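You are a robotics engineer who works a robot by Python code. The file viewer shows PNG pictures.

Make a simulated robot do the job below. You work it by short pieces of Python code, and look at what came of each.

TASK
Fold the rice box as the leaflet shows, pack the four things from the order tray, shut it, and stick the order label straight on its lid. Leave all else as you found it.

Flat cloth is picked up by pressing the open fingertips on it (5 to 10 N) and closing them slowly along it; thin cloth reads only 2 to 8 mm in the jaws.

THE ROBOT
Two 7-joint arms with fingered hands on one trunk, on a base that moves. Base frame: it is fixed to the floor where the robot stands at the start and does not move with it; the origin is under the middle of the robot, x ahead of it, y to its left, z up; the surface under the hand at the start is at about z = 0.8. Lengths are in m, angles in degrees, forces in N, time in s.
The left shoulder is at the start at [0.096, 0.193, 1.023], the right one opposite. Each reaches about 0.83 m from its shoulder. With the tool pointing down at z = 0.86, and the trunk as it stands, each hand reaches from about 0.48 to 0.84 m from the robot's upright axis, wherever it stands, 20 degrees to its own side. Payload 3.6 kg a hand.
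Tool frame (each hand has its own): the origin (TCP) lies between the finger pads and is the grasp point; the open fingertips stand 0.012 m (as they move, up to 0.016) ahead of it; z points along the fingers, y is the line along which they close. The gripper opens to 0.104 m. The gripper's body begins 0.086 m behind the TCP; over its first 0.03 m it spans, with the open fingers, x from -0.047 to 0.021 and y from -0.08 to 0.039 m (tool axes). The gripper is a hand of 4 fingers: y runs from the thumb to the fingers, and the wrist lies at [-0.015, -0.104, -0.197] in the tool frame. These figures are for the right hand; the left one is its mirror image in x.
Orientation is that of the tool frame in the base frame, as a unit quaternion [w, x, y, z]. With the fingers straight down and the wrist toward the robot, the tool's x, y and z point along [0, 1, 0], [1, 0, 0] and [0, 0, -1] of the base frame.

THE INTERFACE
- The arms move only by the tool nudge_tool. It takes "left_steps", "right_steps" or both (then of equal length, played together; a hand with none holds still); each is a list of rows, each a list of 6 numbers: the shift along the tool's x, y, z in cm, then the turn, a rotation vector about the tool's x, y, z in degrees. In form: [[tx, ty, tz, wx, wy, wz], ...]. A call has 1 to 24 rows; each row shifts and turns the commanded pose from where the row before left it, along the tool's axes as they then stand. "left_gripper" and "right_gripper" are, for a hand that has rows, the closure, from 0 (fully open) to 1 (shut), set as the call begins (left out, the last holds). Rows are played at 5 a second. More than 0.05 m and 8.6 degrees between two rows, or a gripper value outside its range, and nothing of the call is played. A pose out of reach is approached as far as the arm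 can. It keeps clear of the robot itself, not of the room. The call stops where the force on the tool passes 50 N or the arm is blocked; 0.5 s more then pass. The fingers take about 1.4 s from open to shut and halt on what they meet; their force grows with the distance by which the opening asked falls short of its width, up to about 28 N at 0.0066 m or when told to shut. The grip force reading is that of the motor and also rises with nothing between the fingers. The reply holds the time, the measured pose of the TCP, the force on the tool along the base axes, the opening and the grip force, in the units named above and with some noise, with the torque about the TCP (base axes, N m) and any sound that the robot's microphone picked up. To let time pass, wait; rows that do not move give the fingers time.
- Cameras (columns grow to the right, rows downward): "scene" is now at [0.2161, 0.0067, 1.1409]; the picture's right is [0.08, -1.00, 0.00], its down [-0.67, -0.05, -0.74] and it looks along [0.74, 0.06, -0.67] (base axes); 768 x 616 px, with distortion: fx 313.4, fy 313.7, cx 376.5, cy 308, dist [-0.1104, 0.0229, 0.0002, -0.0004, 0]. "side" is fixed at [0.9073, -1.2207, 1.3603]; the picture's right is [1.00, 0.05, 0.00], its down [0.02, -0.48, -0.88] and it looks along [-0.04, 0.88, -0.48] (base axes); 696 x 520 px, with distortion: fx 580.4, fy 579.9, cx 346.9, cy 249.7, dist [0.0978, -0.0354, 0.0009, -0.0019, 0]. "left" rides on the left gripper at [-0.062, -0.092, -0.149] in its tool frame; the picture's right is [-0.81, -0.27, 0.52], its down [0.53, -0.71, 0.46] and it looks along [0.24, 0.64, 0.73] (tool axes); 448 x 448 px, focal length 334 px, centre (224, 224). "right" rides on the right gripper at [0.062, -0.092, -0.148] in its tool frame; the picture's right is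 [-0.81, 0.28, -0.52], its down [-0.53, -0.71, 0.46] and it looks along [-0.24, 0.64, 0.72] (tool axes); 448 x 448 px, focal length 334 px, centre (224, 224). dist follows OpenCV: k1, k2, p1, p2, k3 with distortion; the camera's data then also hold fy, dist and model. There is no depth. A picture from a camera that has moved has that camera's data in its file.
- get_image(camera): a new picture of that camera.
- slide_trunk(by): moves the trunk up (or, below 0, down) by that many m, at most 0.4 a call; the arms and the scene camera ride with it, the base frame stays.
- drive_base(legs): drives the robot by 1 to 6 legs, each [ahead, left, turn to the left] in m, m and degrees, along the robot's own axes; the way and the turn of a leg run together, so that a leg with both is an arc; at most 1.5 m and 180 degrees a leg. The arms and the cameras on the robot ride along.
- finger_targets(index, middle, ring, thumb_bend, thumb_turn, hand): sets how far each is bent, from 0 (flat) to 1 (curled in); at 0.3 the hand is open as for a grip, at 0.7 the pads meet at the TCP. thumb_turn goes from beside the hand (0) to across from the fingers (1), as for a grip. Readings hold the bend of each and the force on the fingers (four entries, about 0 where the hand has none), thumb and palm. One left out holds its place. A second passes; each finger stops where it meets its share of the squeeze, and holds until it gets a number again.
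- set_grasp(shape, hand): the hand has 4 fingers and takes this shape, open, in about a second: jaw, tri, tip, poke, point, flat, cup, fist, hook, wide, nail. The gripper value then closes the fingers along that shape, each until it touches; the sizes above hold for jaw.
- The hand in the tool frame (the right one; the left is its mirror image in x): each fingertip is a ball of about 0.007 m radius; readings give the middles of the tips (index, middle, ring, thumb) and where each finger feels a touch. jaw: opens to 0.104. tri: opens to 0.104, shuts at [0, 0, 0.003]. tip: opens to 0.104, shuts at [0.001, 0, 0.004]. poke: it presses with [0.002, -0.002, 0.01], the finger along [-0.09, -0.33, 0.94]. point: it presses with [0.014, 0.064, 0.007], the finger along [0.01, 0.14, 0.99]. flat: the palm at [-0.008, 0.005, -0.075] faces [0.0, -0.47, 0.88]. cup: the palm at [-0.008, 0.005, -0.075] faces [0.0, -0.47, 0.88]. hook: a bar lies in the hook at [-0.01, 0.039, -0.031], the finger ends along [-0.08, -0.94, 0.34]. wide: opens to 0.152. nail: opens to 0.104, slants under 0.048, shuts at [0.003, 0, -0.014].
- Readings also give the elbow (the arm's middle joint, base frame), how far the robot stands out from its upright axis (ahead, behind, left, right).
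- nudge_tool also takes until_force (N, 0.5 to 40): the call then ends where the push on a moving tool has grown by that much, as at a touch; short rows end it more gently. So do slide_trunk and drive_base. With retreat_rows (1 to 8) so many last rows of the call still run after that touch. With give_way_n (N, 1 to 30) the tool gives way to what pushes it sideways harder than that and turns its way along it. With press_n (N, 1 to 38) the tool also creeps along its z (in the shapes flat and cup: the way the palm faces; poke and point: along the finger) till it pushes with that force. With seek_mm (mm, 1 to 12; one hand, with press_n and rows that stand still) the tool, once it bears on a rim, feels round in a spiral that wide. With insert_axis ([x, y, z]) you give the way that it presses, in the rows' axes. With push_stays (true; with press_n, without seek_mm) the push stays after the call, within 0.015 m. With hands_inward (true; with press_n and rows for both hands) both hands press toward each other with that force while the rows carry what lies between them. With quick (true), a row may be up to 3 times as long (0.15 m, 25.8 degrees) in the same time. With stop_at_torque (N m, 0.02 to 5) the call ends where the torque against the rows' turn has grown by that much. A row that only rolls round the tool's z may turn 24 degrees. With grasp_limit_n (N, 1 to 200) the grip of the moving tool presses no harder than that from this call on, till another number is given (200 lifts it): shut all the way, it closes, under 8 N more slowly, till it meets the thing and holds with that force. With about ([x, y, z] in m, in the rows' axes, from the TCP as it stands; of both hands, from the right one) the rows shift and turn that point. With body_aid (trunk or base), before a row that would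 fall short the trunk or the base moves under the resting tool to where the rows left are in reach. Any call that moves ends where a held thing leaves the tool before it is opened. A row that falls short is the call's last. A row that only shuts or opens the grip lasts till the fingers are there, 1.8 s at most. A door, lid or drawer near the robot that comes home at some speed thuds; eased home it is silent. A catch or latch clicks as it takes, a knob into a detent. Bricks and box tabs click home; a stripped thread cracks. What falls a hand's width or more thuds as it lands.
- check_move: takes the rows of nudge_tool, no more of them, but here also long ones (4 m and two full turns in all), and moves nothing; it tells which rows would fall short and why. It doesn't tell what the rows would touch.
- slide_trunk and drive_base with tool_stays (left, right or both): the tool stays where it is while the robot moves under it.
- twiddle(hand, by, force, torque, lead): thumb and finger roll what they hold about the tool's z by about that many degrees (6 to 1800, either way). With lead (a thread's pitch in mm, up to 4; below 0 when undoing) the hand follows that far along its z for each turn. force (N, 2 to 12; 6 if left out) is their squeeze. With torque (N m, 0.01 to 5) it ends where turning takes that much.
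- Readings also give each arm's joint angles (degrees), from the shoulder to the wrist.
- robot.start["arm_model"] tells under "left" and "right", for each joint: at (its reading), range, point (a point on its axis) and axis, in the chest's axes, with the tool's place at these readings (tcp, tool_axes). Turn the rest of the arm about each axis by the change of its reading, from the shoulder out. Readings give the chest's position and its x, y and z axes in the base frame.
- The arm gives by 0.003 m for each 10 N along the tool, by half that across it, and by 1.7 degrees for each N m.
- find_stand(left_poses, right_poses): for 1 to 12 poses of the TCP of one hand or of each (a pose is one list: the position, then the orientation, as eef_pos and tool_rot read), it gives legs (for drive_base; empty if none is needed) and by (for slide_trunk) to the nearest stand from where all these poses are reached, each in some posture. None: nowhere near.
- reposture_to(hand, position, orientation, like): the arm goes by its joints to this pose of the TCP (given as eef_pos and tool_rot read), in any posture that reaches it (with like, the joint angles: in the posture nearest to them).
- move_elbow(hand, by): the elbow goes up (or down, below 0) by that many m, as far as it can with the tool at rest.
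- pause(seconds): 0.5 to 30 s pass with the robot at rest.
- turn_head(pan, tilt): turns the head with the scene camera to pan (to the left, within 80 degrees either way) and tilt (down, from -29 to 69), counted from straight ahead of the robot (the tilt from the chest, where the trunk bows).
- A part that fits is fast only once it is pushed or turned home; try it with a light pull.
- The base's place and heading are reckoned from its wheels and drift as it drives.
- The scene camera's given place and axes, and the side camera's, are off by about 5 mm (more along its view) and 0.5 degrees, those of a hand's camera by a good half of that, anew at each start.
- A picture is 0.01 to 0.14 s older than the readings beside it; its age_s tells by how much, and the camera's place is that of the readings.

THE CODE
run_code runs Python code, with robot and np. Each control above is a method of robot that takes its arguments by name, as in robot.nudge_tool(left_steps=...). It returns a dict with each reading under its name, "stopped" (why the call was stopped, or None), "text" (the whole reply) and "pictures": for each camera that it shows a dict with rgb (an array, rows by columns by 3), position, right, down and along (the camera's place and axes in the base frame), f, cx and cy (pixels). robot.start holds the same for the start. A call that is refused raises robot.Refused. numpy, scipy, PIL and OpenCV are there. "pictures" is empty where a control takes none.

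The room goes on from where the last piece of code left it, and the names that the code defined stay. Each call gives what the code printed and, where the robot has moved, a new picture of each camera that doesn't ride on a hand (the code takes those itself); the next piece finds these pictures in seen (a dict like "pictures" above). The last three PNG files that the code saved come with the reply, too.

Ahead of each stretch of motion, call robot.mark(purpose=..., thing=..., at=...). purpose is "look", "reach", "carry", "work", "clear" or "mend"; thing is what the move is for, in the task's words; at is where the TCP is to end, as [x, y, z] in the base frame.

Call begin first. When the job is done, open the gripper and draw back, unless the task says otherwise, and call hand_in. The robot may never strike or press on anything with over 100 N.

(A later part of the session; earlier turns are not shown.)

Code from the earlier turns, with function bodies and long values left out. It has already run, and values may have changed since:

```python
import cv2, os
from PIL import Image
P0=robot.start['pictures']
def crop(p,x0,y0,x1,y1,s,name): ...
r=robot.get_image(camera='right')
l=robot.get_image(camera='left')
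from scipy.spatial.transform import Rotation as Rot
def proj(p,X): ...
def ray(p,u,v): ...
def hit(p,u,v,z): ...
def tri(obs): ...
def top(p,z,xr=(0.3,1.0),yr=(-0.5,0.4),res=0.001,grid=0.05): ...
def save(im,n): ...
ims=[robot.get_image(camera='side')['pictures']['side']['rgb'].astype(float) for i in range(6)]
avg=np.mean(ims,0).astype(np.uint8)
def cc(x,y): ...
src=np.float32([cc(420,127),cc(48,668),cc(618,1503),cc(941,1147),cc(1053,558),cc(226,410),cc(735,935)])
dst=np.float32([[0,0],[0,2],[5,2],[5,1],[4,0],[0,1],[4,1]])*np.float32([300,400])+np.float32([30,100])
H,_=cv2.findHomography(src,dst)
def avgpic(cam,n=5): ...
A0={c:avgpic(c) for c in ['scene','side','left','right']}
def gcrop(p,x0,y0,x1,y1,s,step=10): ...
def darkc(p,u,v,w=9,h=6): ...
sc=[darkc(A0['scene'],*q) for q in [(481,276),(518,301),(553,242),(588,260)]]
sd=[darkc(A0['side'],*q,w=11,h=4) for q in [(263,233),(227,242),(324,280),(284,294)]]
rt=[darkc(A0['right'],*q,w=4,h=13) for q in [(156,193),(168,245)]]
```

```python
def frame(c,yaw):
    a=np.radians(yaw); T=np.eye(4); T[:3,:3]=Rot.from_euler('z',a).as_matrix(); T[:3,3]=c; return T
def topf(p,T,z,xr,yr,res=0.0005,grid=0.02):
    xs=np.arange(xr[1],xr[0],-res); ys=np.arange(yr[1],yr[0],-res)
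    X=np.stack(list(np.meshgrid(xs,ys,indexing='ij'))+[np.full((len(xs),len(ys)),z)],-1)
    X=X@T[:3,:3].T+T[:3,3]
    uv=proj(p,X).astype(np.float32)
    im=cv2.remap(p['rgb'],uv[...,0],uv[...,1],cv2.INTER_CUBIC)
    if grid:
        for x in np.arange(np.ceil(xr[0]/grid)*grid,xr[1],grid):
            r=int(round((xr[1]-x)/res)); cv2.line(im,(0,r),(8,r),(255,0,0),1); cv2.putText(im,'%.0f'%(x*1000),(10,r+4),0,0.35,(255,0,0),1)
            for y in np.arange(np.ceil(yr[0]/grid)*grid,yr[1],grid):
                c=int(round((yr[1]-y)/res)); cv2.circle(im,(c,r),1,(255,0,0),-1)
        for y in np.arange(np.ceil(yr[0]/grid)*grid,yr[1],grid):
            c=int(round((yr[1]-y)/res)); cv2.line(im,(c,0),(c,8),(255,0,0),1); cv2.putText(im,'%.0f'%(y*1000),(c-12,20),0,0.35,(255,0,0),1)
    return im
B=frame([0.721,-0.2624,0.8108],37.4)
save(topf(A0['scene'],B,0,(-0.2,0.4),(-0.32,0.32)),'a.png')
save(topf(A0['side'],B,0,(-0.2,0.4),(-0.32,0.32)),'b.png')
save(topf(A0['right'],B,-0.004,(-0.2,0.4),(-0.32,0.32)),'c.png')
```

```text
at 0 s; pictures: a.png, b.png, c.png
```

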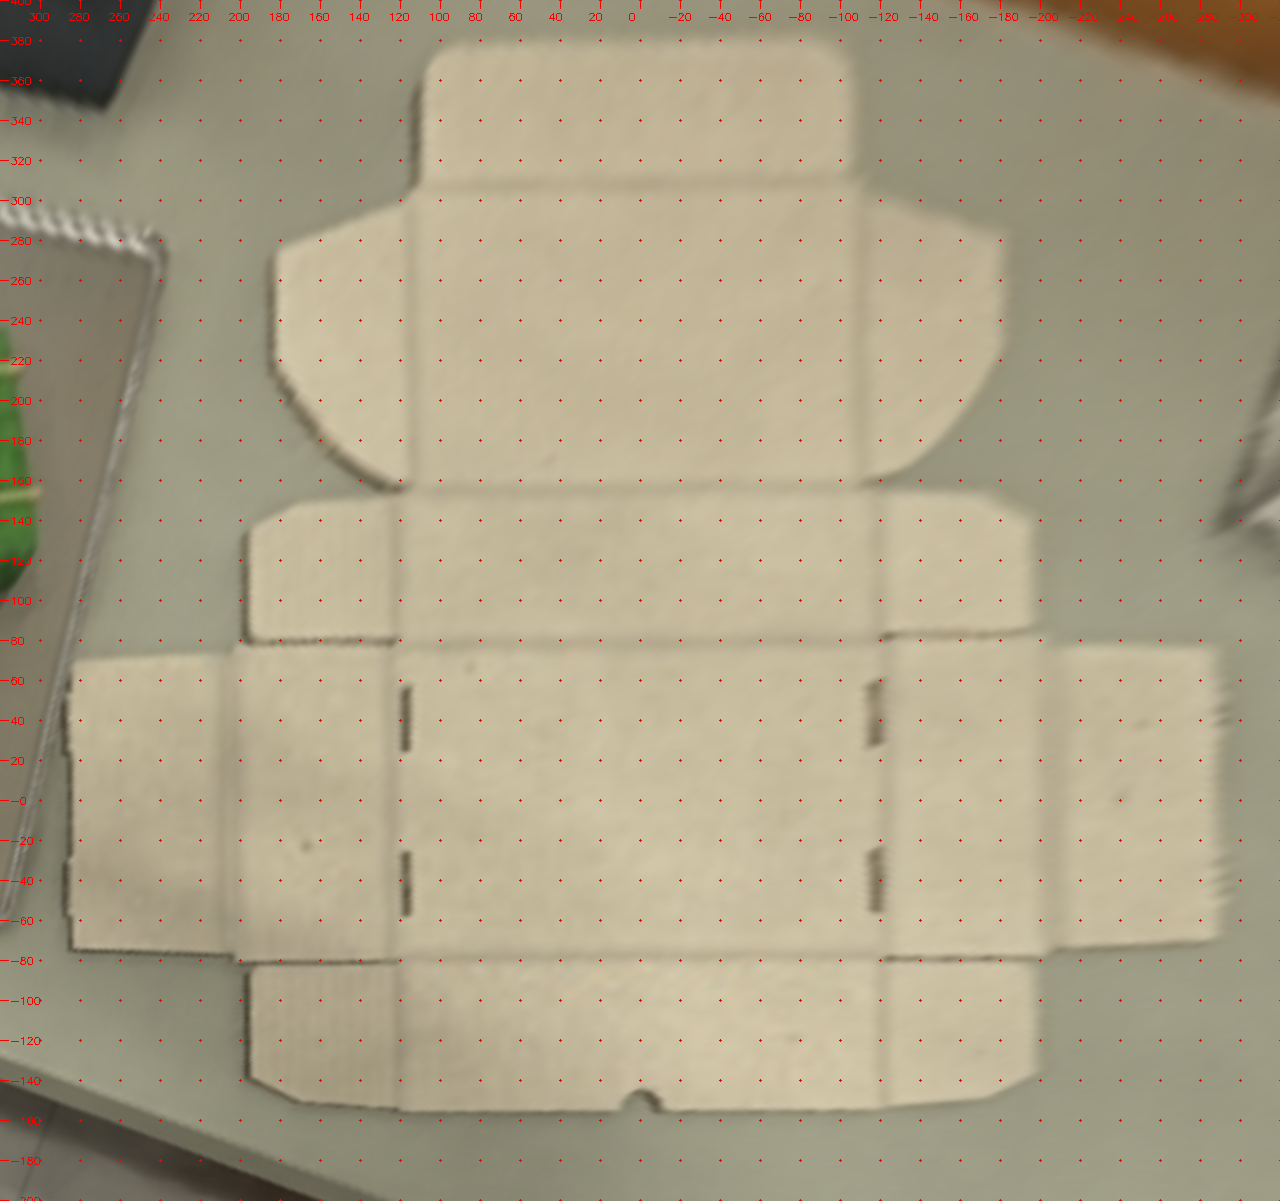

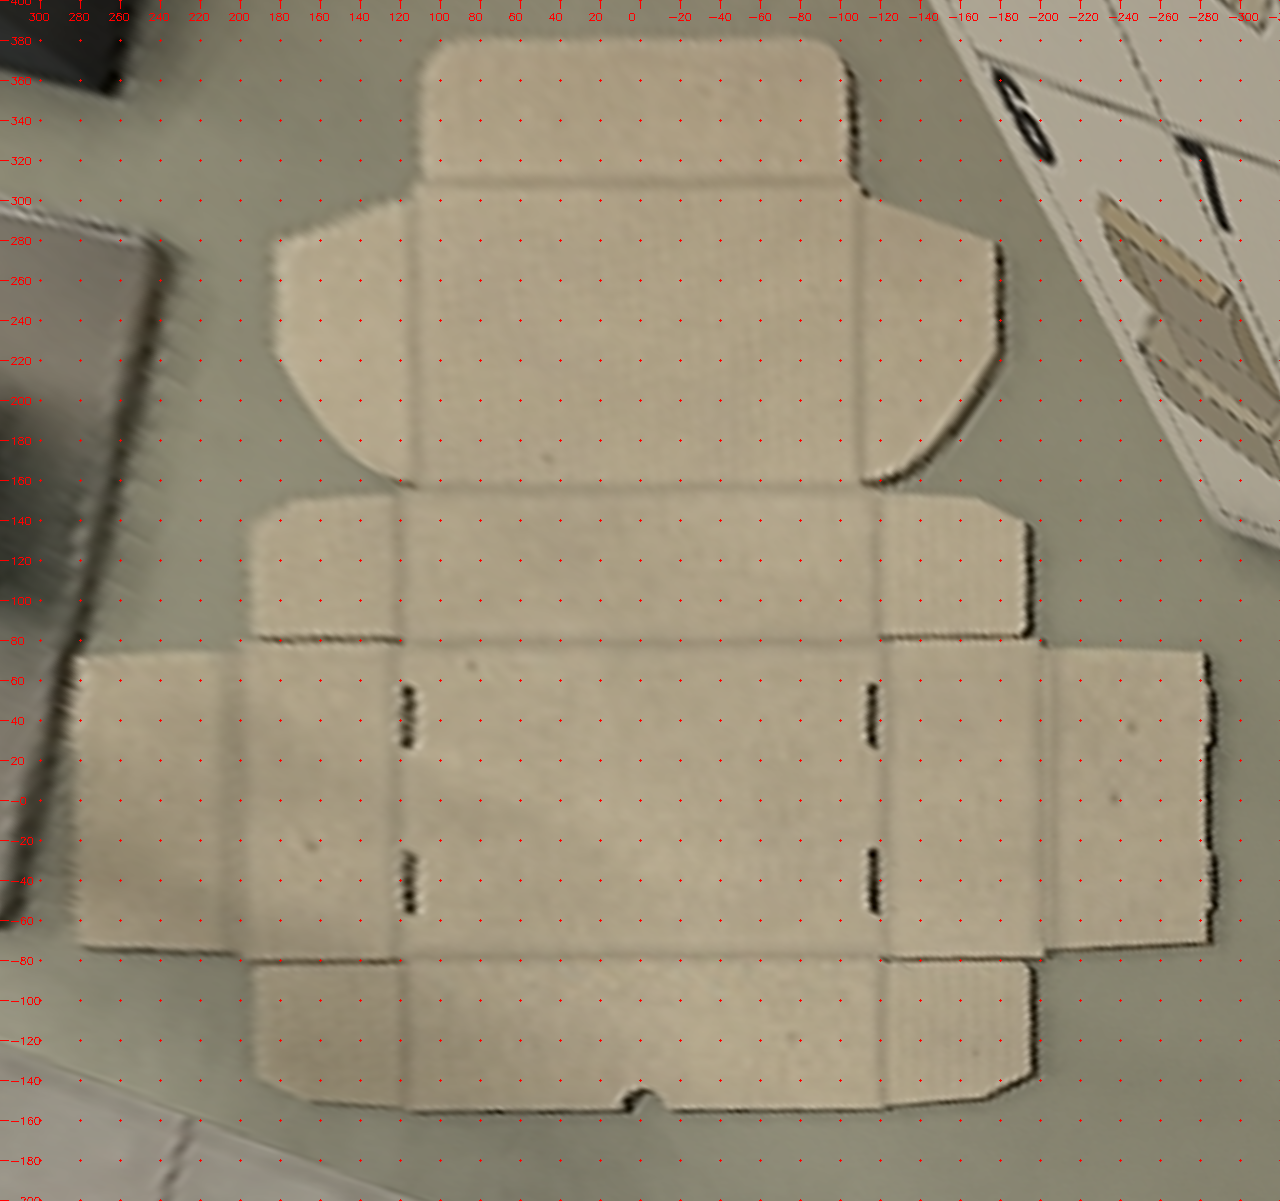

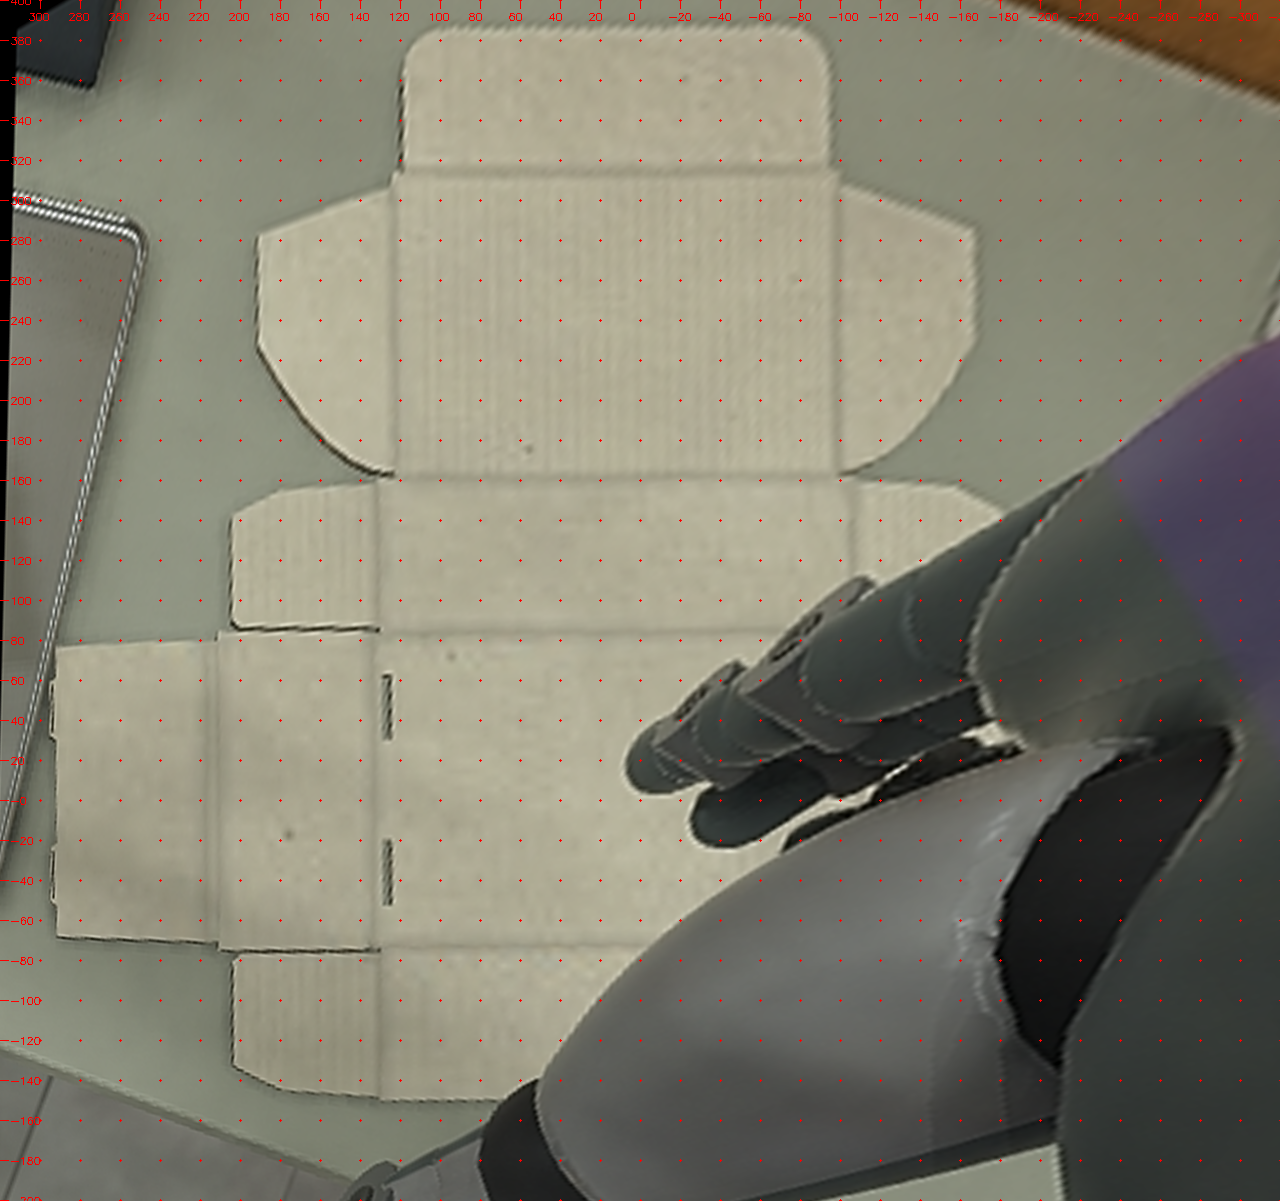

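```python
a=gcrop(A0['scene'],110,40,270,200,5); b=gcrop(A0['scene'],590,100,750,260,5)
save(np.hstack([a,b]),'a.png')
a=gcrop(A0['left'],130,110,270,250,5); b=gcrop(A0['left'],180,308,320,448,5)
save(np.hstack([a,b]),'b.png')
a=gcrop(A0['side'],60,0,240,140,5); b=gcrop(A0['scene'],255,170,355,240,10)
save(np.hstack([a,b]),'c.png')
S=A0['scene']
for n,uv,z in [('tab corner',(148,458),0.808),('edge',(500,390),0.808),('edge',(767,324),0.808),('far left',(228,206),0.808),('far',(520,180),0.808),('part floor',(685,481),0),('part floor',(600,380),0),('part floor2',(767,440),0),('leg',(310,547),0),('leg',(627,453),0),('leaf',(558,208),.808),('leaf',(673,201),.808),('right edge',(767,243),.808),('right edge',(675,202),.808)]:
    print(n,hit(S,*uv,z).round(3))
```

```text
tab corner [0.321 0.266 0.808]
edge [ 0.443 -0.131  0.808]
edge [ 0.596 -0.636  0.808]
far left [0.953 0.456 0.808]
far [ 1.218 -0.367  0.808]
part floor [ 0.628 -1.09   0.   ]
part floor [ 1.07  -0.948  0.   ]
part floor2 [ 0.802 -1.547  0.   ]
leg [0.375 0.223 0.   ]
leg [ 0.729 -0.914  0.   ]
leaf [ 1.017 -0.414  0.808]
leaf [ 1.144 -0.833  0.808]
right edge [ 0.902 -0.915  0.808]
right edge [ 1.137 -0.835  0.808]
at 0 s; pictures: a.png, b.png, c.png
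```

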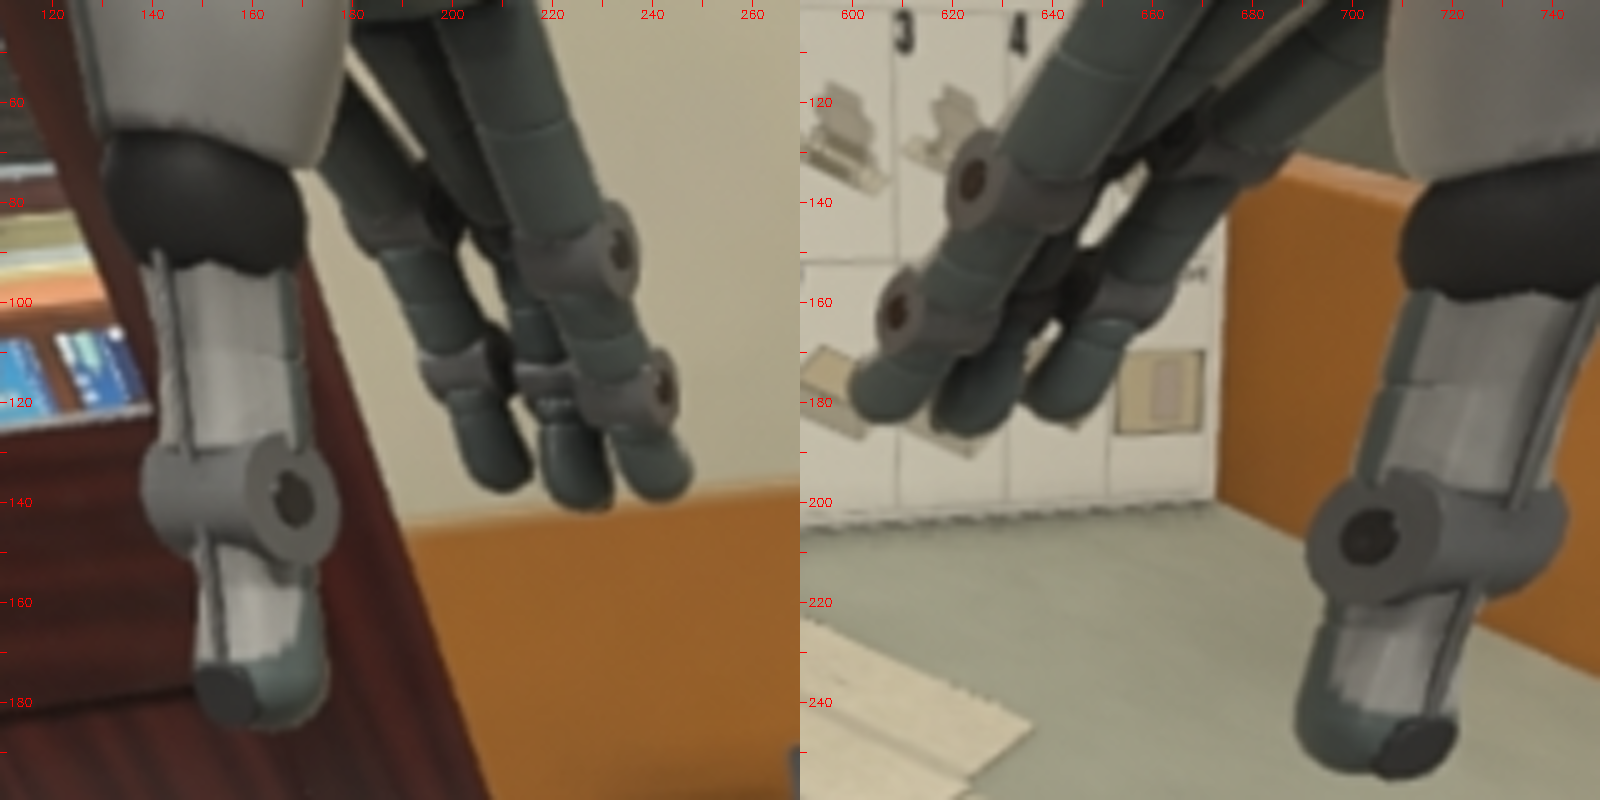

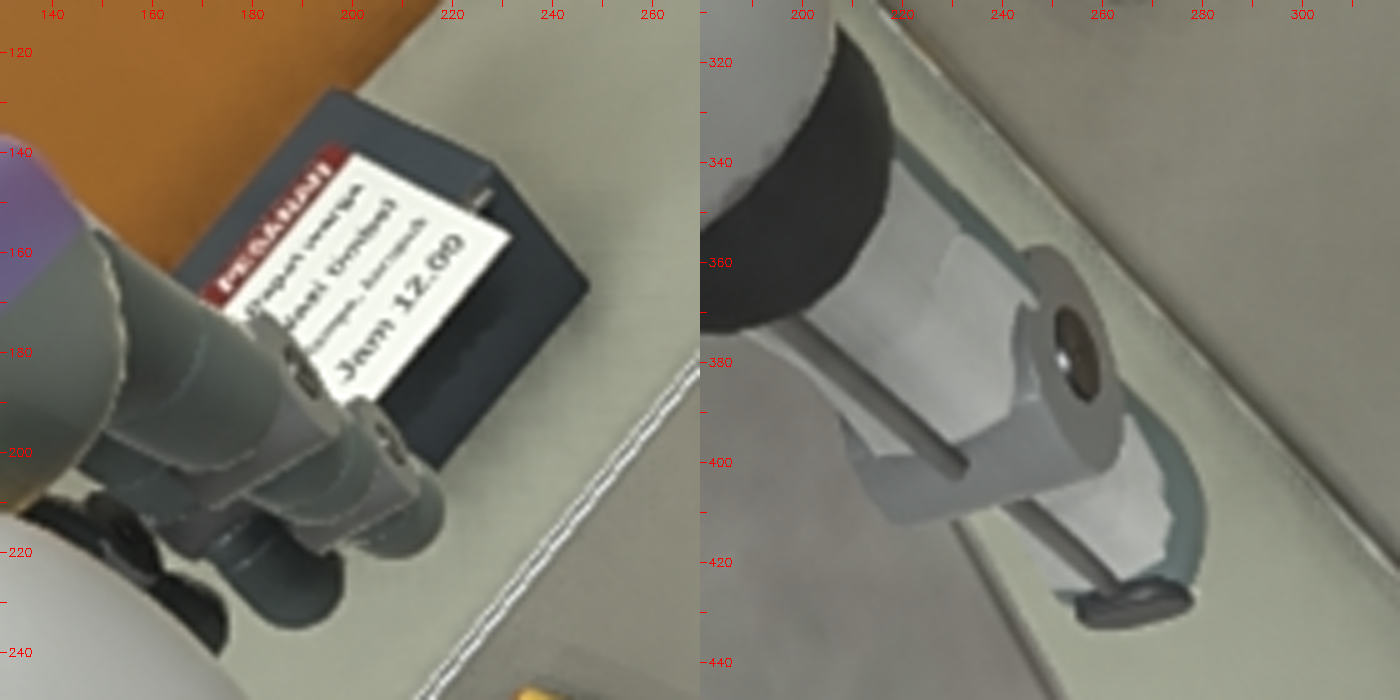

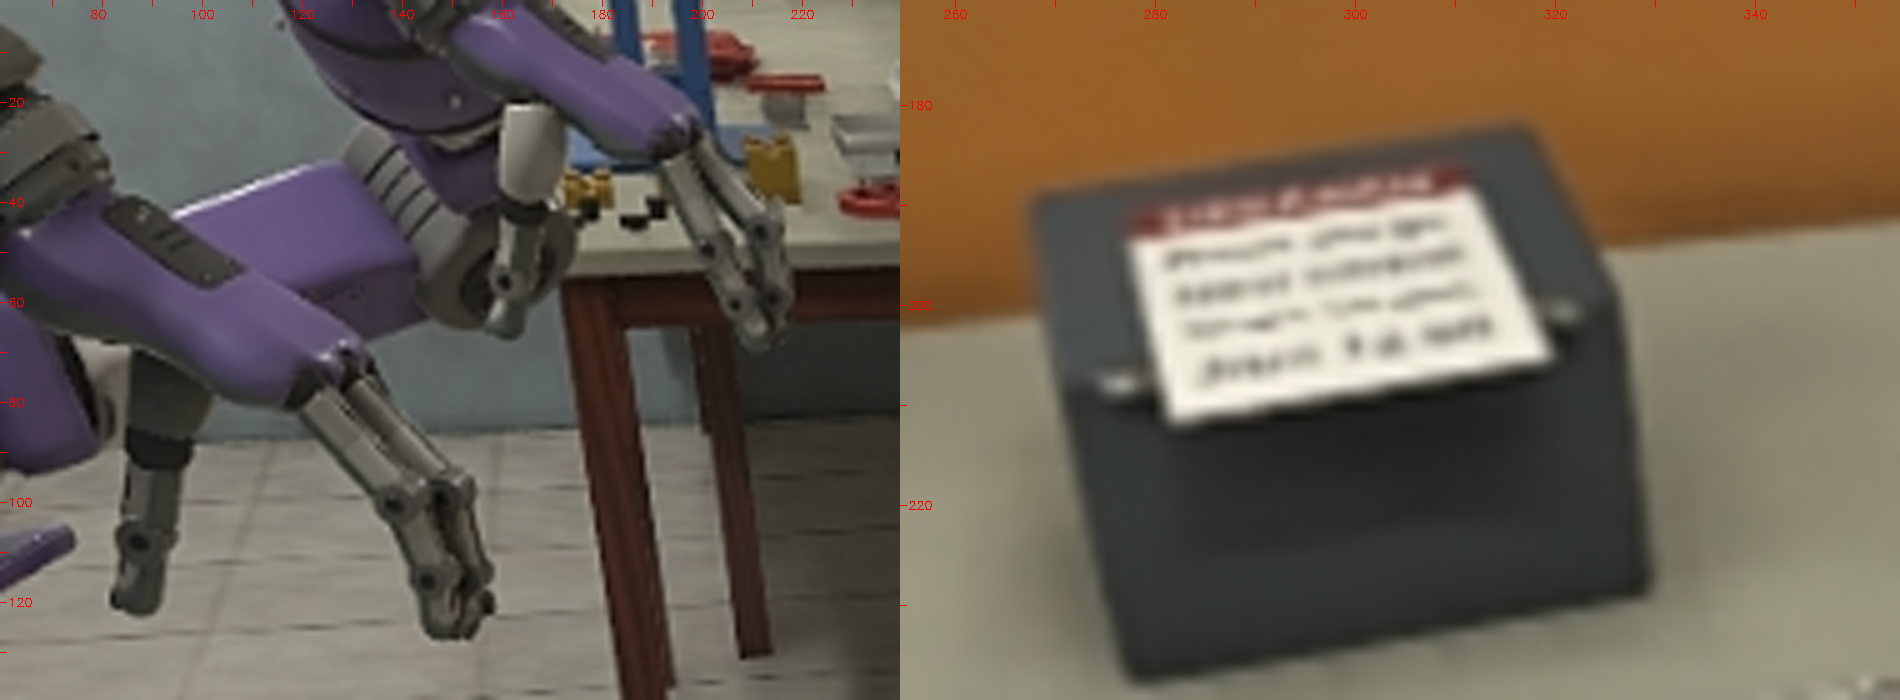

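```python
def q2R(q): return Rot.from_quat([q[1],q[2],q[3],q[0]]).as_matrix()
def R2q(R):
    q=Rot.from_matrix(R).as_quat(); return [float(q[3]),float(q[0]),float(q[1]),float(q[2])]
def Rz(a): return Rot.from_euler('z',a,degrees=True).as_matrix()
def Ry(a): return Rot.from_euler('y',a,degrees=True).as_matrix()
def Rx(a): return Rot.from_euler('x',a,degrees=True).as_matrix()
RD=np.array([[0,1,0],[1,0,0],[0,0,-1.]])
ST=dict(robot.start)
def pose(h): return np.array(ST[h+'_eef_pos'],float), q2R(ST[h+'_tool_rot'])
# hand profile in the tool's y-z plane, seen by the side camera
p,R=pose('right')
def plane_view(pic,o,ex,ey,xr,yr,res=0.0003,grid=0.02):
    xs=np.arange(xr[0],xr[1],res); ys=np.arange(yr[0],yr[1],res)
    X=o+xs[None,:,None]*ex+ys[:,None,None]*ey
    uv=proj(pic,X).astype(np.float32)
    im=cv2.remap(pic['rgb'],uv[...,0],uv[...,1],cv2.INTER_CUBIC)
    for x in np.arange(np.ceil(xr[0]/grid)*grid,xr[1],grid):
        c=int(round((x-xr[0])/res)); cv2.putText(im,'%.0f'%(x*1000),(c-12,12),0,0.35,(255,0,0),1)
        for y in np.arange(np.ceil(yr[0]/grid)*grid,yr[1],grid):
            r=int(round((y-yr[0])/res)); cv2.circle(im,(c,r),1,(255,0,0),-1)
    for y in np.arange(np.ceil(yr[0]/grid)*grid,yr[1],grid):
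        r=int(round((y-yr[0])/res)); cv2.putText(im,'%.0f'%(y*1000),(0,r+4),0,0.35,(255,0,0),1)
    return im
save(plane_view(A0['side'],p-0.015*R[:,0],R[:,1],R[:,2],(-0.2,0.1),(-0.26,0.04)),'a.png')
for n,a,b in [('idx pip',(623,135),(146,95)),('idx dip',(609,162),(154,112)),('th ip',(717,207),(88,108))]:
    X,e=tri([(A0['scene'],*a),(A0['side'],*b)]); print(n,(R.T@(X-p)).round(4),e)
for h in ['left','right']:
    p,R=pose(h)
    for t in ST[h+'_fingertips']:
        X=p+R@np.array(t); print(h,proj(A0['scene'],X).round(1),proj(A0['side'],X).round(1),proj(A0[h],X).round(1))
print(robot.start['text'][:300])
```

```text
idx pip [ 0.0095  0.0471 -0.0413] [array([-0.5, -2.8]), array([-0.5,  1.2])]
idx dip [ 0.0029  0.0596 -0.0145] [array([-0.1, -0.5]), array([-0.2,  0.2])]
th ip [-0.0068 -0.0523 -0.0221] [array([0.8, 1. ]), array([ 0.3, -0.2])]
left [230.5 133.9] [212.   67.9] [212.4 209.1]
left [215.2 135.9] [214.3  67. ] [192.8 222.9]
left [197.7 131.9] [216.2  63.6] [168.1 233.4]
left [148.5 176.4] [162.5  66. ] [267.9 401.6]
right [598.4 181.2] [155.4 121.5] [238.1 210. ]
right [614.4 183.3] [152.9 124.6] [257.4 223.1]
right [633.  180.3] [149.7 125.1] [280.7 232.8]
right [690.9 247.4] [ 89.1 120.1] [184.4 401.3]
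time: 0.0
left_eef_pos: [0.4712, 0.1793, 1.0769]
left_tool_rot: [0.0, 0.707, 0.707, 0.0]
left_ft_force: [0.1, -0.1, 0.4]
left_torque: [0.0, 0.01, -0.01]
left_opening: 0.1038
left_finger_force: 0.1
left_shape: jaw
left_bend: [0.3, 0.3, 0.3, 0.3, 0.97]
left_finger forces: [0.0, 0.1, 0.0, 0.0, 0.0, 0.0
at 0 s; pictures: a.png
```

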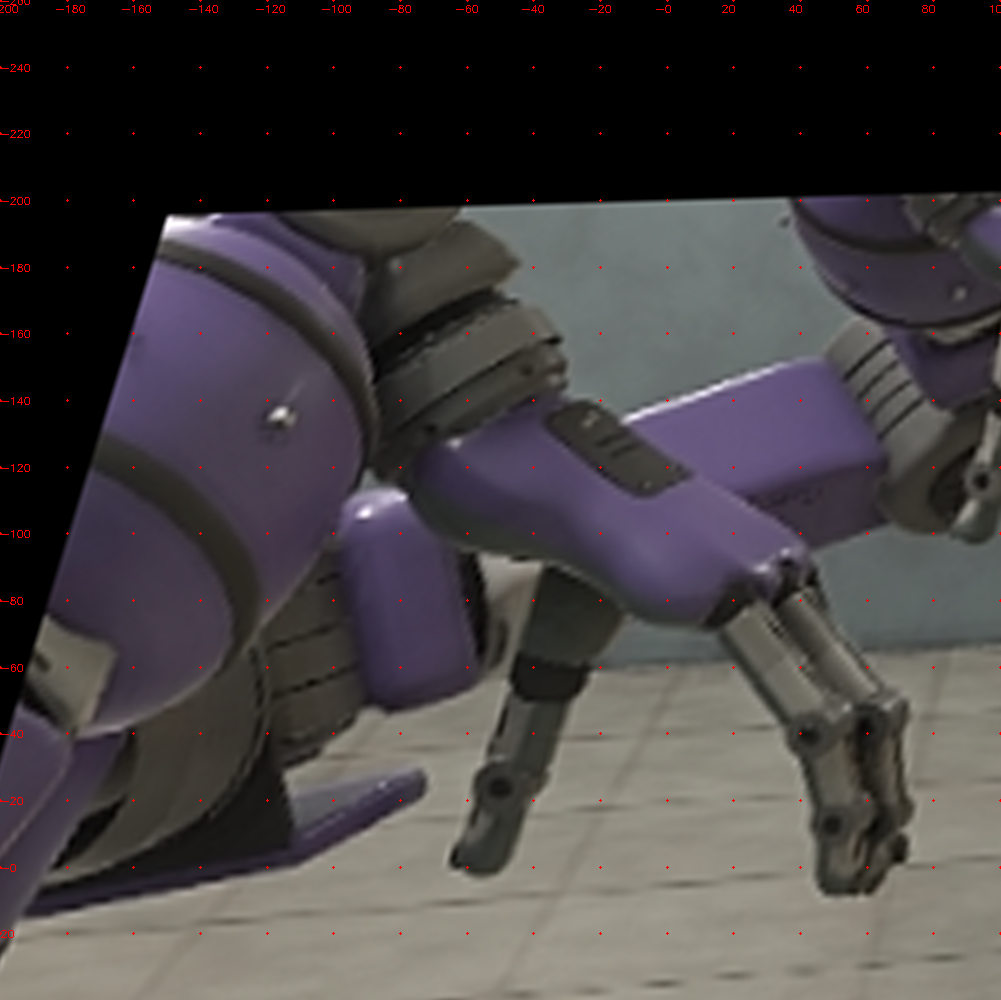

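```python
AM=robot.start['arm_model']
def chest(st=None):
    st=st or ST
    return np.array(st['chest position'],float), np.array(st['chest axes'],float).T
def fk(h,q,ch=None,full=False):
    m=AM[h]; Rr=np.eye(3); t=np.zeros(3); pts=[];axs=[]
    for i in range(7):
        a=np.array(m['axis'][i]);a/=np.linalg.norm(a); p=np.array(m['point'][i])
        pts.append(Rr@p+t); axs.append(Rr@a)
        Ri=Rot.from_rotvec(a*np.radians(q[i]-m['at'][i])).as_matrix()
        t=t+Rr@(p-Ri@p); Rr=Rr@Ri
    cp,cR=ch or chest()
    P=cp+cR@(Rr@np.array(m['tcp'])+t); Rt=cR@Rr@np.array(m['tool_axes']).T
    if full: return P,Rt,np.array(pts)@cR.T+cp,np.array(axs)@cR.T
    return P,Rt
print(fk('right',ST['right_joint angles']))
def ik(h,P,Rt,q0,ch=None,it=80):
    q=np.array(q0,float); rg=np.array(AM[h]['range']); mid=rg.mean(1); half=(rg[:,1]-rg[:,0])/2
    for k in range(it):
        p,R,pts,axs=fk(h,q,ch,True)
        e=np.r_[P-p,0.25*Rot.from_matrix(Rt@R.T).as_rotvec()]
        J=np.vstack([np.cross(axs,p-pts).T,0.25*axs.T])
        W=np.ones(7)
        for _ in range(2):
            Jw=J*W
            dq=W*(Jw.T@np.linalg.solve(Jw@Jw.T+1e-4*np.eye(6),e))
            W=np.where(((q>=rg[:,1]-1e-6)&(dq>0))|((q<=rg[:,0]+1e-6)&(dq<0)),0,W)
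        N=np.eye(7)-np.linalg.pinv(J)@J
        if k<it-15: dq=dq+N@(-0.05*((q-mid)/half)**5)
        dq=np.degrees(dq); dq*=min(1,12/(abs(dq).max()+1e-9))
        q=np.clip(q+dq,rg[:,0],rg[:,1])
    p,R=fk(h,q,ch)
    return q,np.linalg.norm(P-p),np.degrees(Rot.from_matrix(Rt@R.T).magnitude())
def hR(yaw,tilt=0,roll=0):
    # yaw of the thumb->finger line; tilt>0: fingers point forward (wrist lower); roll about that line
    return Rz(yaw)@Ry(-tilt)@Rx(roll)@RD
Bt=frame([0.48*0.958+0.53*0.286,0.48*0.286-0.53*0.958,0.808],16.6)
def W(T,x): return T[:3,:3]@np.asarray(x,float)+T[:3,3]
def pz(T,x,R): return list(W(T,x))+R2q(T[:3,:3]@R)
rp=[pz(Bt,[-0.11,-0.04,0.03],hR(20,40)),pz(Bt,[0.12,-0.16,0.01],hR(90,20)),pz(Bt,[0,-0.12,0.05],hR(90,0)),pz(Bt,[0,-0.12,0.18],hR(90,0)),pz(Bt,[0.1,-0.1,0.25],hR(45,20)),pz(Bt,[0,0,0.03],hR(0,0))]
lp=[pz(Bt,[0.0,0.05,0.01],hR(-30,0)),pz(Bt,[0.12,0.16,0.01],hR(-90,20)),pz(Bt,[0,0.12,0.05],hR(-90,0)),pz(Bt,[0,0.12,0.18],hR(-90,0))]
r=robot.find_stand(left_poses=lp,right_poses=rp); print(r['text'])
for name,ch in [('now',((0.08,1.0336),36.8)),('mid',((0.05,1.18),22)),('hi',((0.0,1.32),0))]:
  for D in [0.45,0.52,0.6]:
    T=frame([D,0,0.808],0); c=(np.array([ch[0][0],0,ch[0][1]]),Ry(ch[1])); out=[]
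    for x,R in [([-0.11,-0.04,0.03],hR(20,40)),([0.12,-0.16,0.01],hR(90,20)),([0,-0.12,0.05],hR(90,0)),([0,-0.12,0.18],hR(90,0)),([0.1,-0.1,0.25],hR(45,20)),([0,0,0.03],hR(0,0))]:
        q,e,a=ik('right',W(T,x),R,ST['right_joint angles'],c); out.append('%.0f/%.0f'%(e*1000,a))
    print(name,D,out)
```

```text
(array([ 0.44967284, -0.18017668,  1.05045706]), array([[-9.80253967e-05,  1.00006220e+00, -1.83359849e-03],
       [ 1.00000005e+00,  7.71605686e-05, -2.52568990e-04],
       [-2.12976880e-04, -1.83367807e-03, -1.00006215e+00]]))
legs: [[0.225, -0.375, 0.0], [0.0, 0.0, 15.0]]
by: 0.2
now 0.45 ['108/4', '76/64', '43/33', '60/12', '0/0', '0/0']
now 0.52 ['62/8', '90/73', '69/30', '87/22', '4/2', '0/0']
now 0.6 ['16/6', '100/80', '57/56', '93/40', '14/9', '0/0']
mid 0.45 ['47/14', '70/79', '40/13', '69/24', '0/0', '0/0']
mid 0.52 ['24/11', '76/56', '28/13', '43/43', '4/2', '0/0']
mid 0.6 ['16/8', '100/59', '41/30', '68/47', '12/9', '0/0']
hi 0.45 ['24/13', '61/4', '8/6', '28/13', '0/0', '0/0']
hi 0.52 ['18/11', '105/56', '5/6', '18/12', '14/6', '0/0']
hi 0.6 ['12/8', '142/73', '33/8', '42/15', '26/14', '0/0']
at 0 s; pictures: scene, side
```

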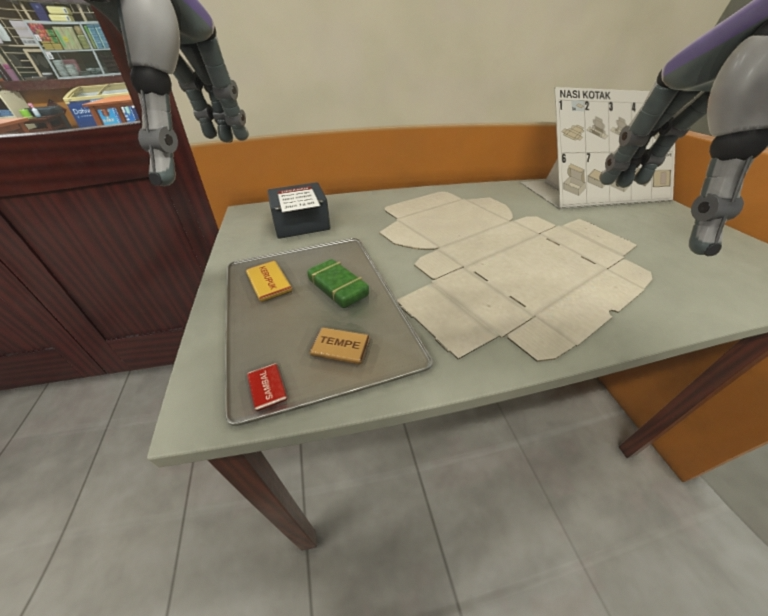

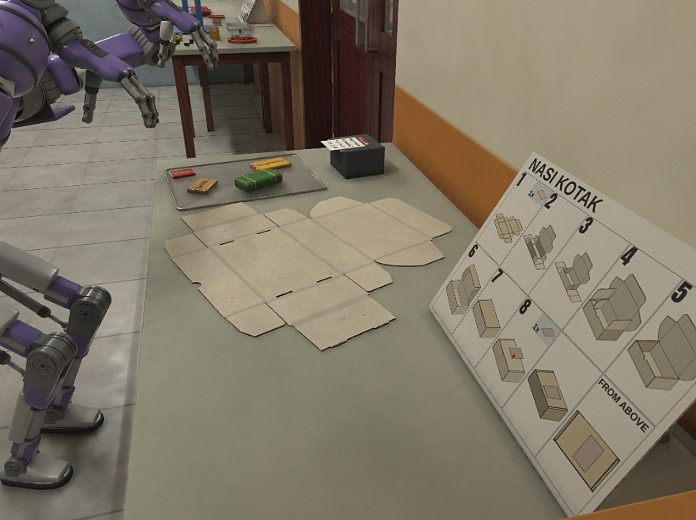

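```python
np.set_printoptions(precision=3,suppress=True,linewidth=160)
c=(np.array([0.04,0,1.23]),Ry(18))
for h,sg in [('right',1),('left',-1)]:
  q0=np.array(ST[h+'_joint angles']); q1=q0.copy(); q1[4]+=180*np.sign(-q0[4]); q1[5]*=-1; q1[6]+=180*np.sign(-q0[6])
  for seed in [q0,q1]:
    print(h,'seed',seed)
    q=seed
    for x,yaw,tilt in [([0,-0.12,0.1],0,0),([0,-0.12,0.05],30,0),([0,-0.12,0.05],60,0),([0,-0.12,0.05],90,0),([0,-0.12,0.05],90,20),([0,-0.16,0.05],90,45),([0,-0.16,0.05],45,45),([-0.11,-0.04,0.03],20,40),([-0.11,-0.04,0.03],0,40),([-0.11,-0.04,0.03],0,70),([0,-0.12,0.05],-45,0)]:
        x=np.array(x)*[1,sg,1]
        q,e,a=ik(h,np.array([0.45,0,0.808])+x,hR(sg*yaw,tilt),q,c,it=120); print('  ',x,yaw,tilt,q.round(0),'%.0f/%.0f'%(e*1000,a))
```

```text
right seed [ 134.2   50.5  -47.8  123.3  -96.   115.2 -115.4]
   [ 0.   -0.12  0.1 ] 0 0 [  90.   50.  -95.  128. -148.   79.  -93.] 0/0
   [ 0.   -0.12  0.05] 30 0 [  82.   55.  -94.  120. -145.   50. -128.] 0/0
   [ 0.   -0.12  0.05] 60 0 [ 113.   49. -129.  110. -107.   19. -171.] 0/0
   [ 0.   -0.12  0.05] 90 0 [ 118.   37. -147.  100. -164.  -16. -129.] 26/11
   [ 0.   -0.12  0.05] 90 20 [ 115.   40. -147.   89. -161.  -40. -133.] 0/0
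   [ 0.   -0.16  0.05] 90 45 [  91.   46. -128.   65. -160.  -73. -140.] 0/0
   [ 0.   -0.16  0.05] 45 45 [  26.   63.  -50.  105. -149.  -19. -163.] 0/0
   [-0.11 -0.04  0.03] 20 40 [ -13.   29.  -19.  126. -164.   11. -172.] 31/14
   [-0.11 -0.04  0.03] 0 40 [ -20.   15.  -11.  126. -164.    9. -172.] 53/24
   [-0.11 -0.04  0.03] 0 70 [ -13.   12.  -19.   94. -164.  -48. -172.] 59/27
   [ 0.   -0.12  0.05] -45 0 [  98.   30. -111.  114. -136.   97.  -42.] 0/0
right seed [ 134.2   50.5  -47.8  123.3   84.  -115.2   64.6]
   [ 0.   -0.12  0.1 ] 0 0 [ 79.  49. -82. 128.  30. -83.  80.] 0/0
   [ 0.   -0.12  0.05] 30 0 [ 72.  55. -81. 120.  36. -54.  45.] 0/0
   [ 0.   -0.12  0.05] 60 0 [ 75.  56. -80. 110.  70. -43.  -7.] 0/0
   [ 0.   -0.12  0.05] 90 0 [ 73.  49. -72.  97.  96. -58. -54.] 0/0
   [ 0.   -0.12  0.05] 90 20 [ 53.  47. -48.  89. 111. -63. -77.] 0/0
   [ 0.   -0.16  0.05] 90 45 [ 40.  34. -18.  65. 120. -88. -98.] 0/0
   [ 0.   -0.16  0.05] 45 45 [  4.  25.   3. 105. 102. -42. -79.] 0/0
   [-0.11 -0.04  0.03] 20 40 [-24.  -1. -14. 127.  37. -13. -48.] 0/0
   [-0.11 -0.04  0.03] 0 40 [-31. -21. -15. 123.  29.   1. -55.] 0/0
   [-0.11 -0.04  0.03] 0 70 [-12.   8. -35.  97.  35.  54. -45.] 0/0
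   [ 0.   -0.12  0.05] -45 0 [  24.  -11.  -18.  114.  138.  100. -133.] 0/0
left seed [ 138.2   47.6  -50.2  115.6   82.5 -115.2   60.4]
   [0.   0.12 0.1 ] 0 0 [ 79.  49. -83. 128.  30. -82.  80.] 0/0
   [0.   0.12 0.05] 30 0 [ 72.  55. -81. 120.  36. -53.  45.] 0/0
   [0.   0.12 0.05] 60 0 [ 75.  56. -81. 110.  70. -43.  -7.] 0/0
   [0.   0.12 0.05] 90 0 [ 73.  49. -72.  97.  96. -58. -54.] 0/0
   [0.   0.12 0.05] 90 20 [ 53.  47. -48.  89. 111. -63. -77.] 0/0
   [0.   0.16 0.05] 90 45 [ 40.  34. -18.  65. 120. -88. -98.] 0/0
   [0.   0.16 0.05] 45 45 [  4.  25.   3. 105. 102. -43. -79.] 0/0
   [-0.11  0.04  0.03] 20 40 [-24.  -1. -14. 127.  37. -13. -48.] 0/0
   [-0.11  0.04  0.03] 0 40 [-31. -21. -15. 123.  29.   1. -55.] 0/0
   [-0.11  0.04  0.03] 0 70 [-12.   8. -35.  97.  35.  55. -45.] 0/0
   [0.   0.12 0.05] -45 0 [  24.  -11.  -18.  114.  138.  100. -133.] 0/0
left seed [ 138.2   47.6  -50.2  115.6  -97.5  115.2 -119.6]
   [0.   0.12 0.1 ] 0 0 [  90.   50.  -95.  128. -148.   78.  -93.] 0/0
   [0.   0.12 0.05] 30 0 [  82.   55.  -94.  120. -145.   50. -128.] 0/0
   [0.   0.12 0.05] 60 0 [ 113.   49. -129.  110. -107.   19. -171.] 0/0
   [0.   0.12 0.05] 90 0 [ 118.   37. -147.  100. -164.  -16. -129.] 26/11
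   [0.   0.12 0.05] 90 20 [ 115.   40. -147.   89. -161.  -40. -133.] 0/0
   [0.   0.16 0.05] 90 45 [  91.   46. -128.   66. -160.  -73. -140.] 0/0
   [0.   0.16 0.05] 45 45 [  26.   63.  -50.  105. -149.  -19. -163.] 0/0
   [-0.11  0.04  0.03] 20 40 [ -13.   29.  -19.  126. -164.   11. -172.] 31/14
   [-0.11  0.04  0.03] 0 40 [ -20.   15.  -11.  126. -164.    9. -172.] 53/24
   [-0.11  0.04  0.03] 0 70 [ -13.   12.  -19.   94. -164.  -48. -172.] 59/27
   [0.   0.12 0.05] -45 0 [  98.   30. -111.  114. -136.   97.  -42.] 0/0
at 0 s; pictures: none, as the robot has not moved
```

```python
def upd(r,show=True):
    global ST
    for k,v in r.items():
        if k not in('pictures',): ST[k]=v
    if show: brief(r)
    return r
def brief(r):
    import re
    keep=[l for l in r['text'].split('\n') if not re.match(r'^(left|right)_|^trunk travel|^robot x|^stands out|^chest |^head pan|^time',l)]
    print('t=%.1f'%r['time'],'stopped:',r['stopped'],'|',' '.join(keep))
    for h in ['left','right']:
        print(' ',h,np.array(r[h+'_eef_pos']),'F',r[h+'_ft_force'],'open',r[h+'_opening'],'ff',r[h+'_finger forces'],'q',np.round(r[h+'_joint angles']).astype(int).tolist())
robot.mark(purpose='reach',thing='rice box blank',at=[0.6,-0.4,1.05])
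r=upd(robot.slide_trunk(by=0.2,tool_stays='both')); print(r['text'])
d=Rz(-8.3)@np.array([0.161,-0.505,0])/0.9965
r=upd(robot.drive_base(legs=[[float(d[0]),float(d[1]),16.5]])); print(r['text'])
```

```text
t=3.7 stopped: None | 
  left [0.471 0.179 1.076] F [-0.6, 0.3, -0.5] open 0.1038 ff [0.0, 0.0, 0.1, 0.1, 0.1, 0.0] q [102, 58, -66, 128, 60, -90, 65]
  right [ 0.45  -0.181  1.051] F [-0.9, 0.1, 0.4] open 0.1039 ff [0.0, 0.1, 0.1, 0.1, 0.0, 0.1] q [96, 61, -66, 134, -124, 89, -112]
time: 3.7
left_eef_pos: [0.4714, 0.1788, 1.0756]
left_tool_rot: [0.0, 0.707, 0.708, -0.001]
left_ft_force: [-0.6, 0.3, -0.5]
left_torque: [0.02, -0.01, -0.02]
left_opening: 0.1038
left_finger_force: 0.1
left_shape: jaw
left_bend: [0.3, 0.3, 0.3, 0.3, 0.97]
left_finger forces: [0.0, 0.0, 0.1, 0.1, 0.1, 0.0]
left_fingertips: [[-0.0065, 0.0578, 0.0024], [0.0107, 0.0589, 0.0039], [0.0287, 0.0596, -0.0003], [0.0, -0.0594, 0.0023]]
left_joint angles: [101.7, 58.2, -66.0, 128.3, 60.0, -90.1, 64.8]
left_elbow: [0.2426, 0.4417, 1.1958]
right_eef_pos: [0.4496, -0.1806, 1.0507]
right_tool_rot: [-0.001, 0.707, 0.707, 0.0]
right_ft_force: [-0.9, 0.1, 0.4]
right_torque: [0.01, 0.03, 0.01]
right_opening: 0.1039
right_finger_force: 0.1
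right_shape: jaw
right_bend: [0.3, 0.3, 0.3, 0.3, 0.97]
right_finger forces: [0.0, 0.1, 0.1, 0.1, 0.0, 0.1]
right_fingertips: [[0.0057, 0.0584, 0.0034], [-0.0109, 0.0593, 0.0043], [-0.0278, 0.06, 0.0002], [-0.0006, -0.059, 0.0021]]
right_joint angles: [96.5, 61.0, -65.5, 133.7, -123.6, 89.2, -112.5]
right_elbow: [0.2281, -0.4523, 1.1815]
trunk travel left (down, up): [-0.45, 0.086]
robot x, y, heading: [0.0006, 0.0019, 0.1]
stands out: [0.548, 0.26, 0.513, 0.521]
chest position: [0.0386, -0.0002, 1.2297]
chest axes: [[0.9203, 0.0, -0.3911], [0.0, 1.0, 0.0], [0.3911, 0.0, 0.9203]]
head pan, tilt: [4.5, 42.0]
t=8.7 stopped: None | 
  left [ 0.562 -0.192  1.076] F [-0.7, 0.1, 0.4] open 0.1038 ff [0.0, 0.0, 0.0, 0.0, 0.1, 0.0] q [102, 58, -66, 128, 60, -90, 65]
  right [ 0.643 -0.542  1.052] F [-0.1, -0.2, -0.1] open 0.1039 ff [0.0, 0.1, 0.1, 0.0, 0.0, 0.1] q [97, 61, -65, 134, -124, 89, -112]
time: 8.7
left_eef_pos: [0.5619, -0.1916, 1.0763]
left_tool_rot: [0.0, 0.598, 0.802, -0.001]
left_ft_force: [-0.7, 0.1, 0.4]
left_torque: [0.01, -0.03, -0.01]
left_opening: 0.1038
left_finger_force: 0.1
left_shape: jaw
left_bend: [0.3, 0.3, 0.3, 0.3, 0.97]
left_finger forces: [0.0, 0.0, 0.0, 0.0, 0.1, 0.0]
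left_fingertips: [[-0.0065, 0.0578, 0.0024], [0.0107, 0.0589, 0.0039], [0.0287, 0.0596, -0.0003], [0.0, -0.0594, 0.0023]]
left_joint angles: [101.8, 58.3, -65.9, 128.3, 60.1, -90.1, 64.8]
left_elbow: [0.2651, -0.0011, 1.1991]
right_eef_pos: [0.6429, -0.5418, 1.0515]
right_tool_rot: [0.0, 0.599, 0.801, 0.0]
right_ft_force: [-0.1, -0.2, -0.1]
right_torque: [0.05, -0.02, -0.02]
right_opening: 0.1039
right_finger_force: 0.1
right_shape: jaw
right_bend: [0.3, 0.3, 0.3, 0.3, 0.97]
right_finger forces: [0.0, 0.1, 0.1, 0.0, 0.0, 0.1]
right_fingertips: [[0.0057, 0.0584, 0.0034], [-0.0109, 0.0593, 0.0043], [-0.0278, 0.06, 0.0002], [-0.0006, -0.059, 0.0021]]
right_joint angles: [96.6, 60.9, -65.4, 133.8, -123.5, 89.3, -112.5]
right_elbow: [0.5062, -0.8662, 1.1829]
trunk travel left (down, up): [-0.451, 0.085]
robot x, y, heading: [0.161, -0.4957, 16.6]
stands out: [0.548, 0.26, 0.513, 0.521]
chest position: [0.1964, -0.4863, 1.23]
chest axes: [[0.8822, 0.2617, -0.3915], [-0.2842, 0.9588, 0.0004], [0.3754, 0.1109, 0.9202]]
head pan, tilt: [4.5, 42.0]
at 9 s; pictures: scene, side
```

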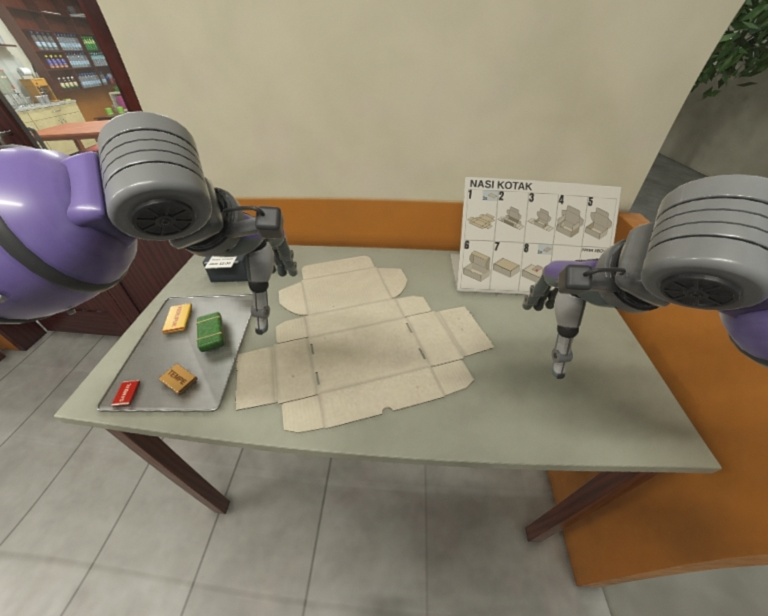

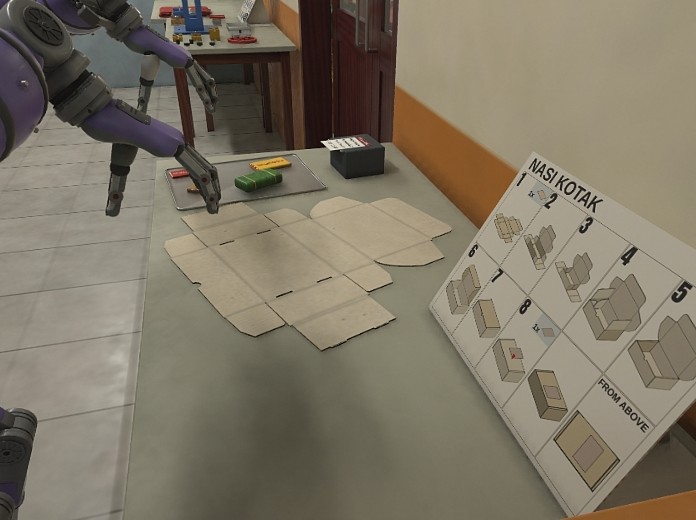

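```python
A1={c:avgpic(c) for c in ['scene','side','left','right']}
ST1=dict(ST); ST0=dict(robot.start)
def tips(h,st=None):
    st=st or ST
    p=np.array(st[h+'_eef_pos']);R=q2R(st[h+'_tool_rot'])
    return np.array(st[h+'_fingertips'])@R.T+p
def tipcrop(pic,X,w=16,s=12,r=0.007):
    uv=proj(pic,X); x0=int(uv[0])-w; y0=int(uv[1])-w
    pad=cv2.copyMakeBorder(pic['rgb'],100,100,100,100,0)
    c=cv2.resize(pad[y0+100:y0+100+2*w,x0+100:x0+100+2*w],None,fx=s,fy=s,interpolation=cv2.INTER_CUBIC)
    rad=r*pic['f']/np.linalg.norm(X-pic['position'])
    cv2.circle(c,(int((uv[0]-x0+.5)*s),int((uv[1]-y0+.5)*s)),int(rad*s),(255,0,0),1)
    cv2.putText(c,'%d,%d'%(x0,y0),(2,12),0,0.45,(255,0,0),1)
    return c
rows=[]
for cam in ['scene','side']:
    rows.append(np.hstack([tipcrop(A1[cam],tips(h)[i]) for h in ['left','right'] for i in [0,3]]))
rows.append(np.hstack([tipcrop(A0['side'],tips(h,ST0)[i]) for h in ['left','right'] for i in [0,3]]))
save(np.vstack(rows),'a.png')
save(np.hstack([A1['left']['rgb'],A1['right']['rgb']]),'b.png')
save(np.hstack([topf(A1['scene'],B,0,(-0.2,0.4),(-0.32,0.32),0.0008),topf(A1['left'],B,0,(-0.2,0.4),(-0.32,0.32),0.0008)]),'c.png')
```

```text
at 9 s; pictures: a.png, b.png, c.png
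```

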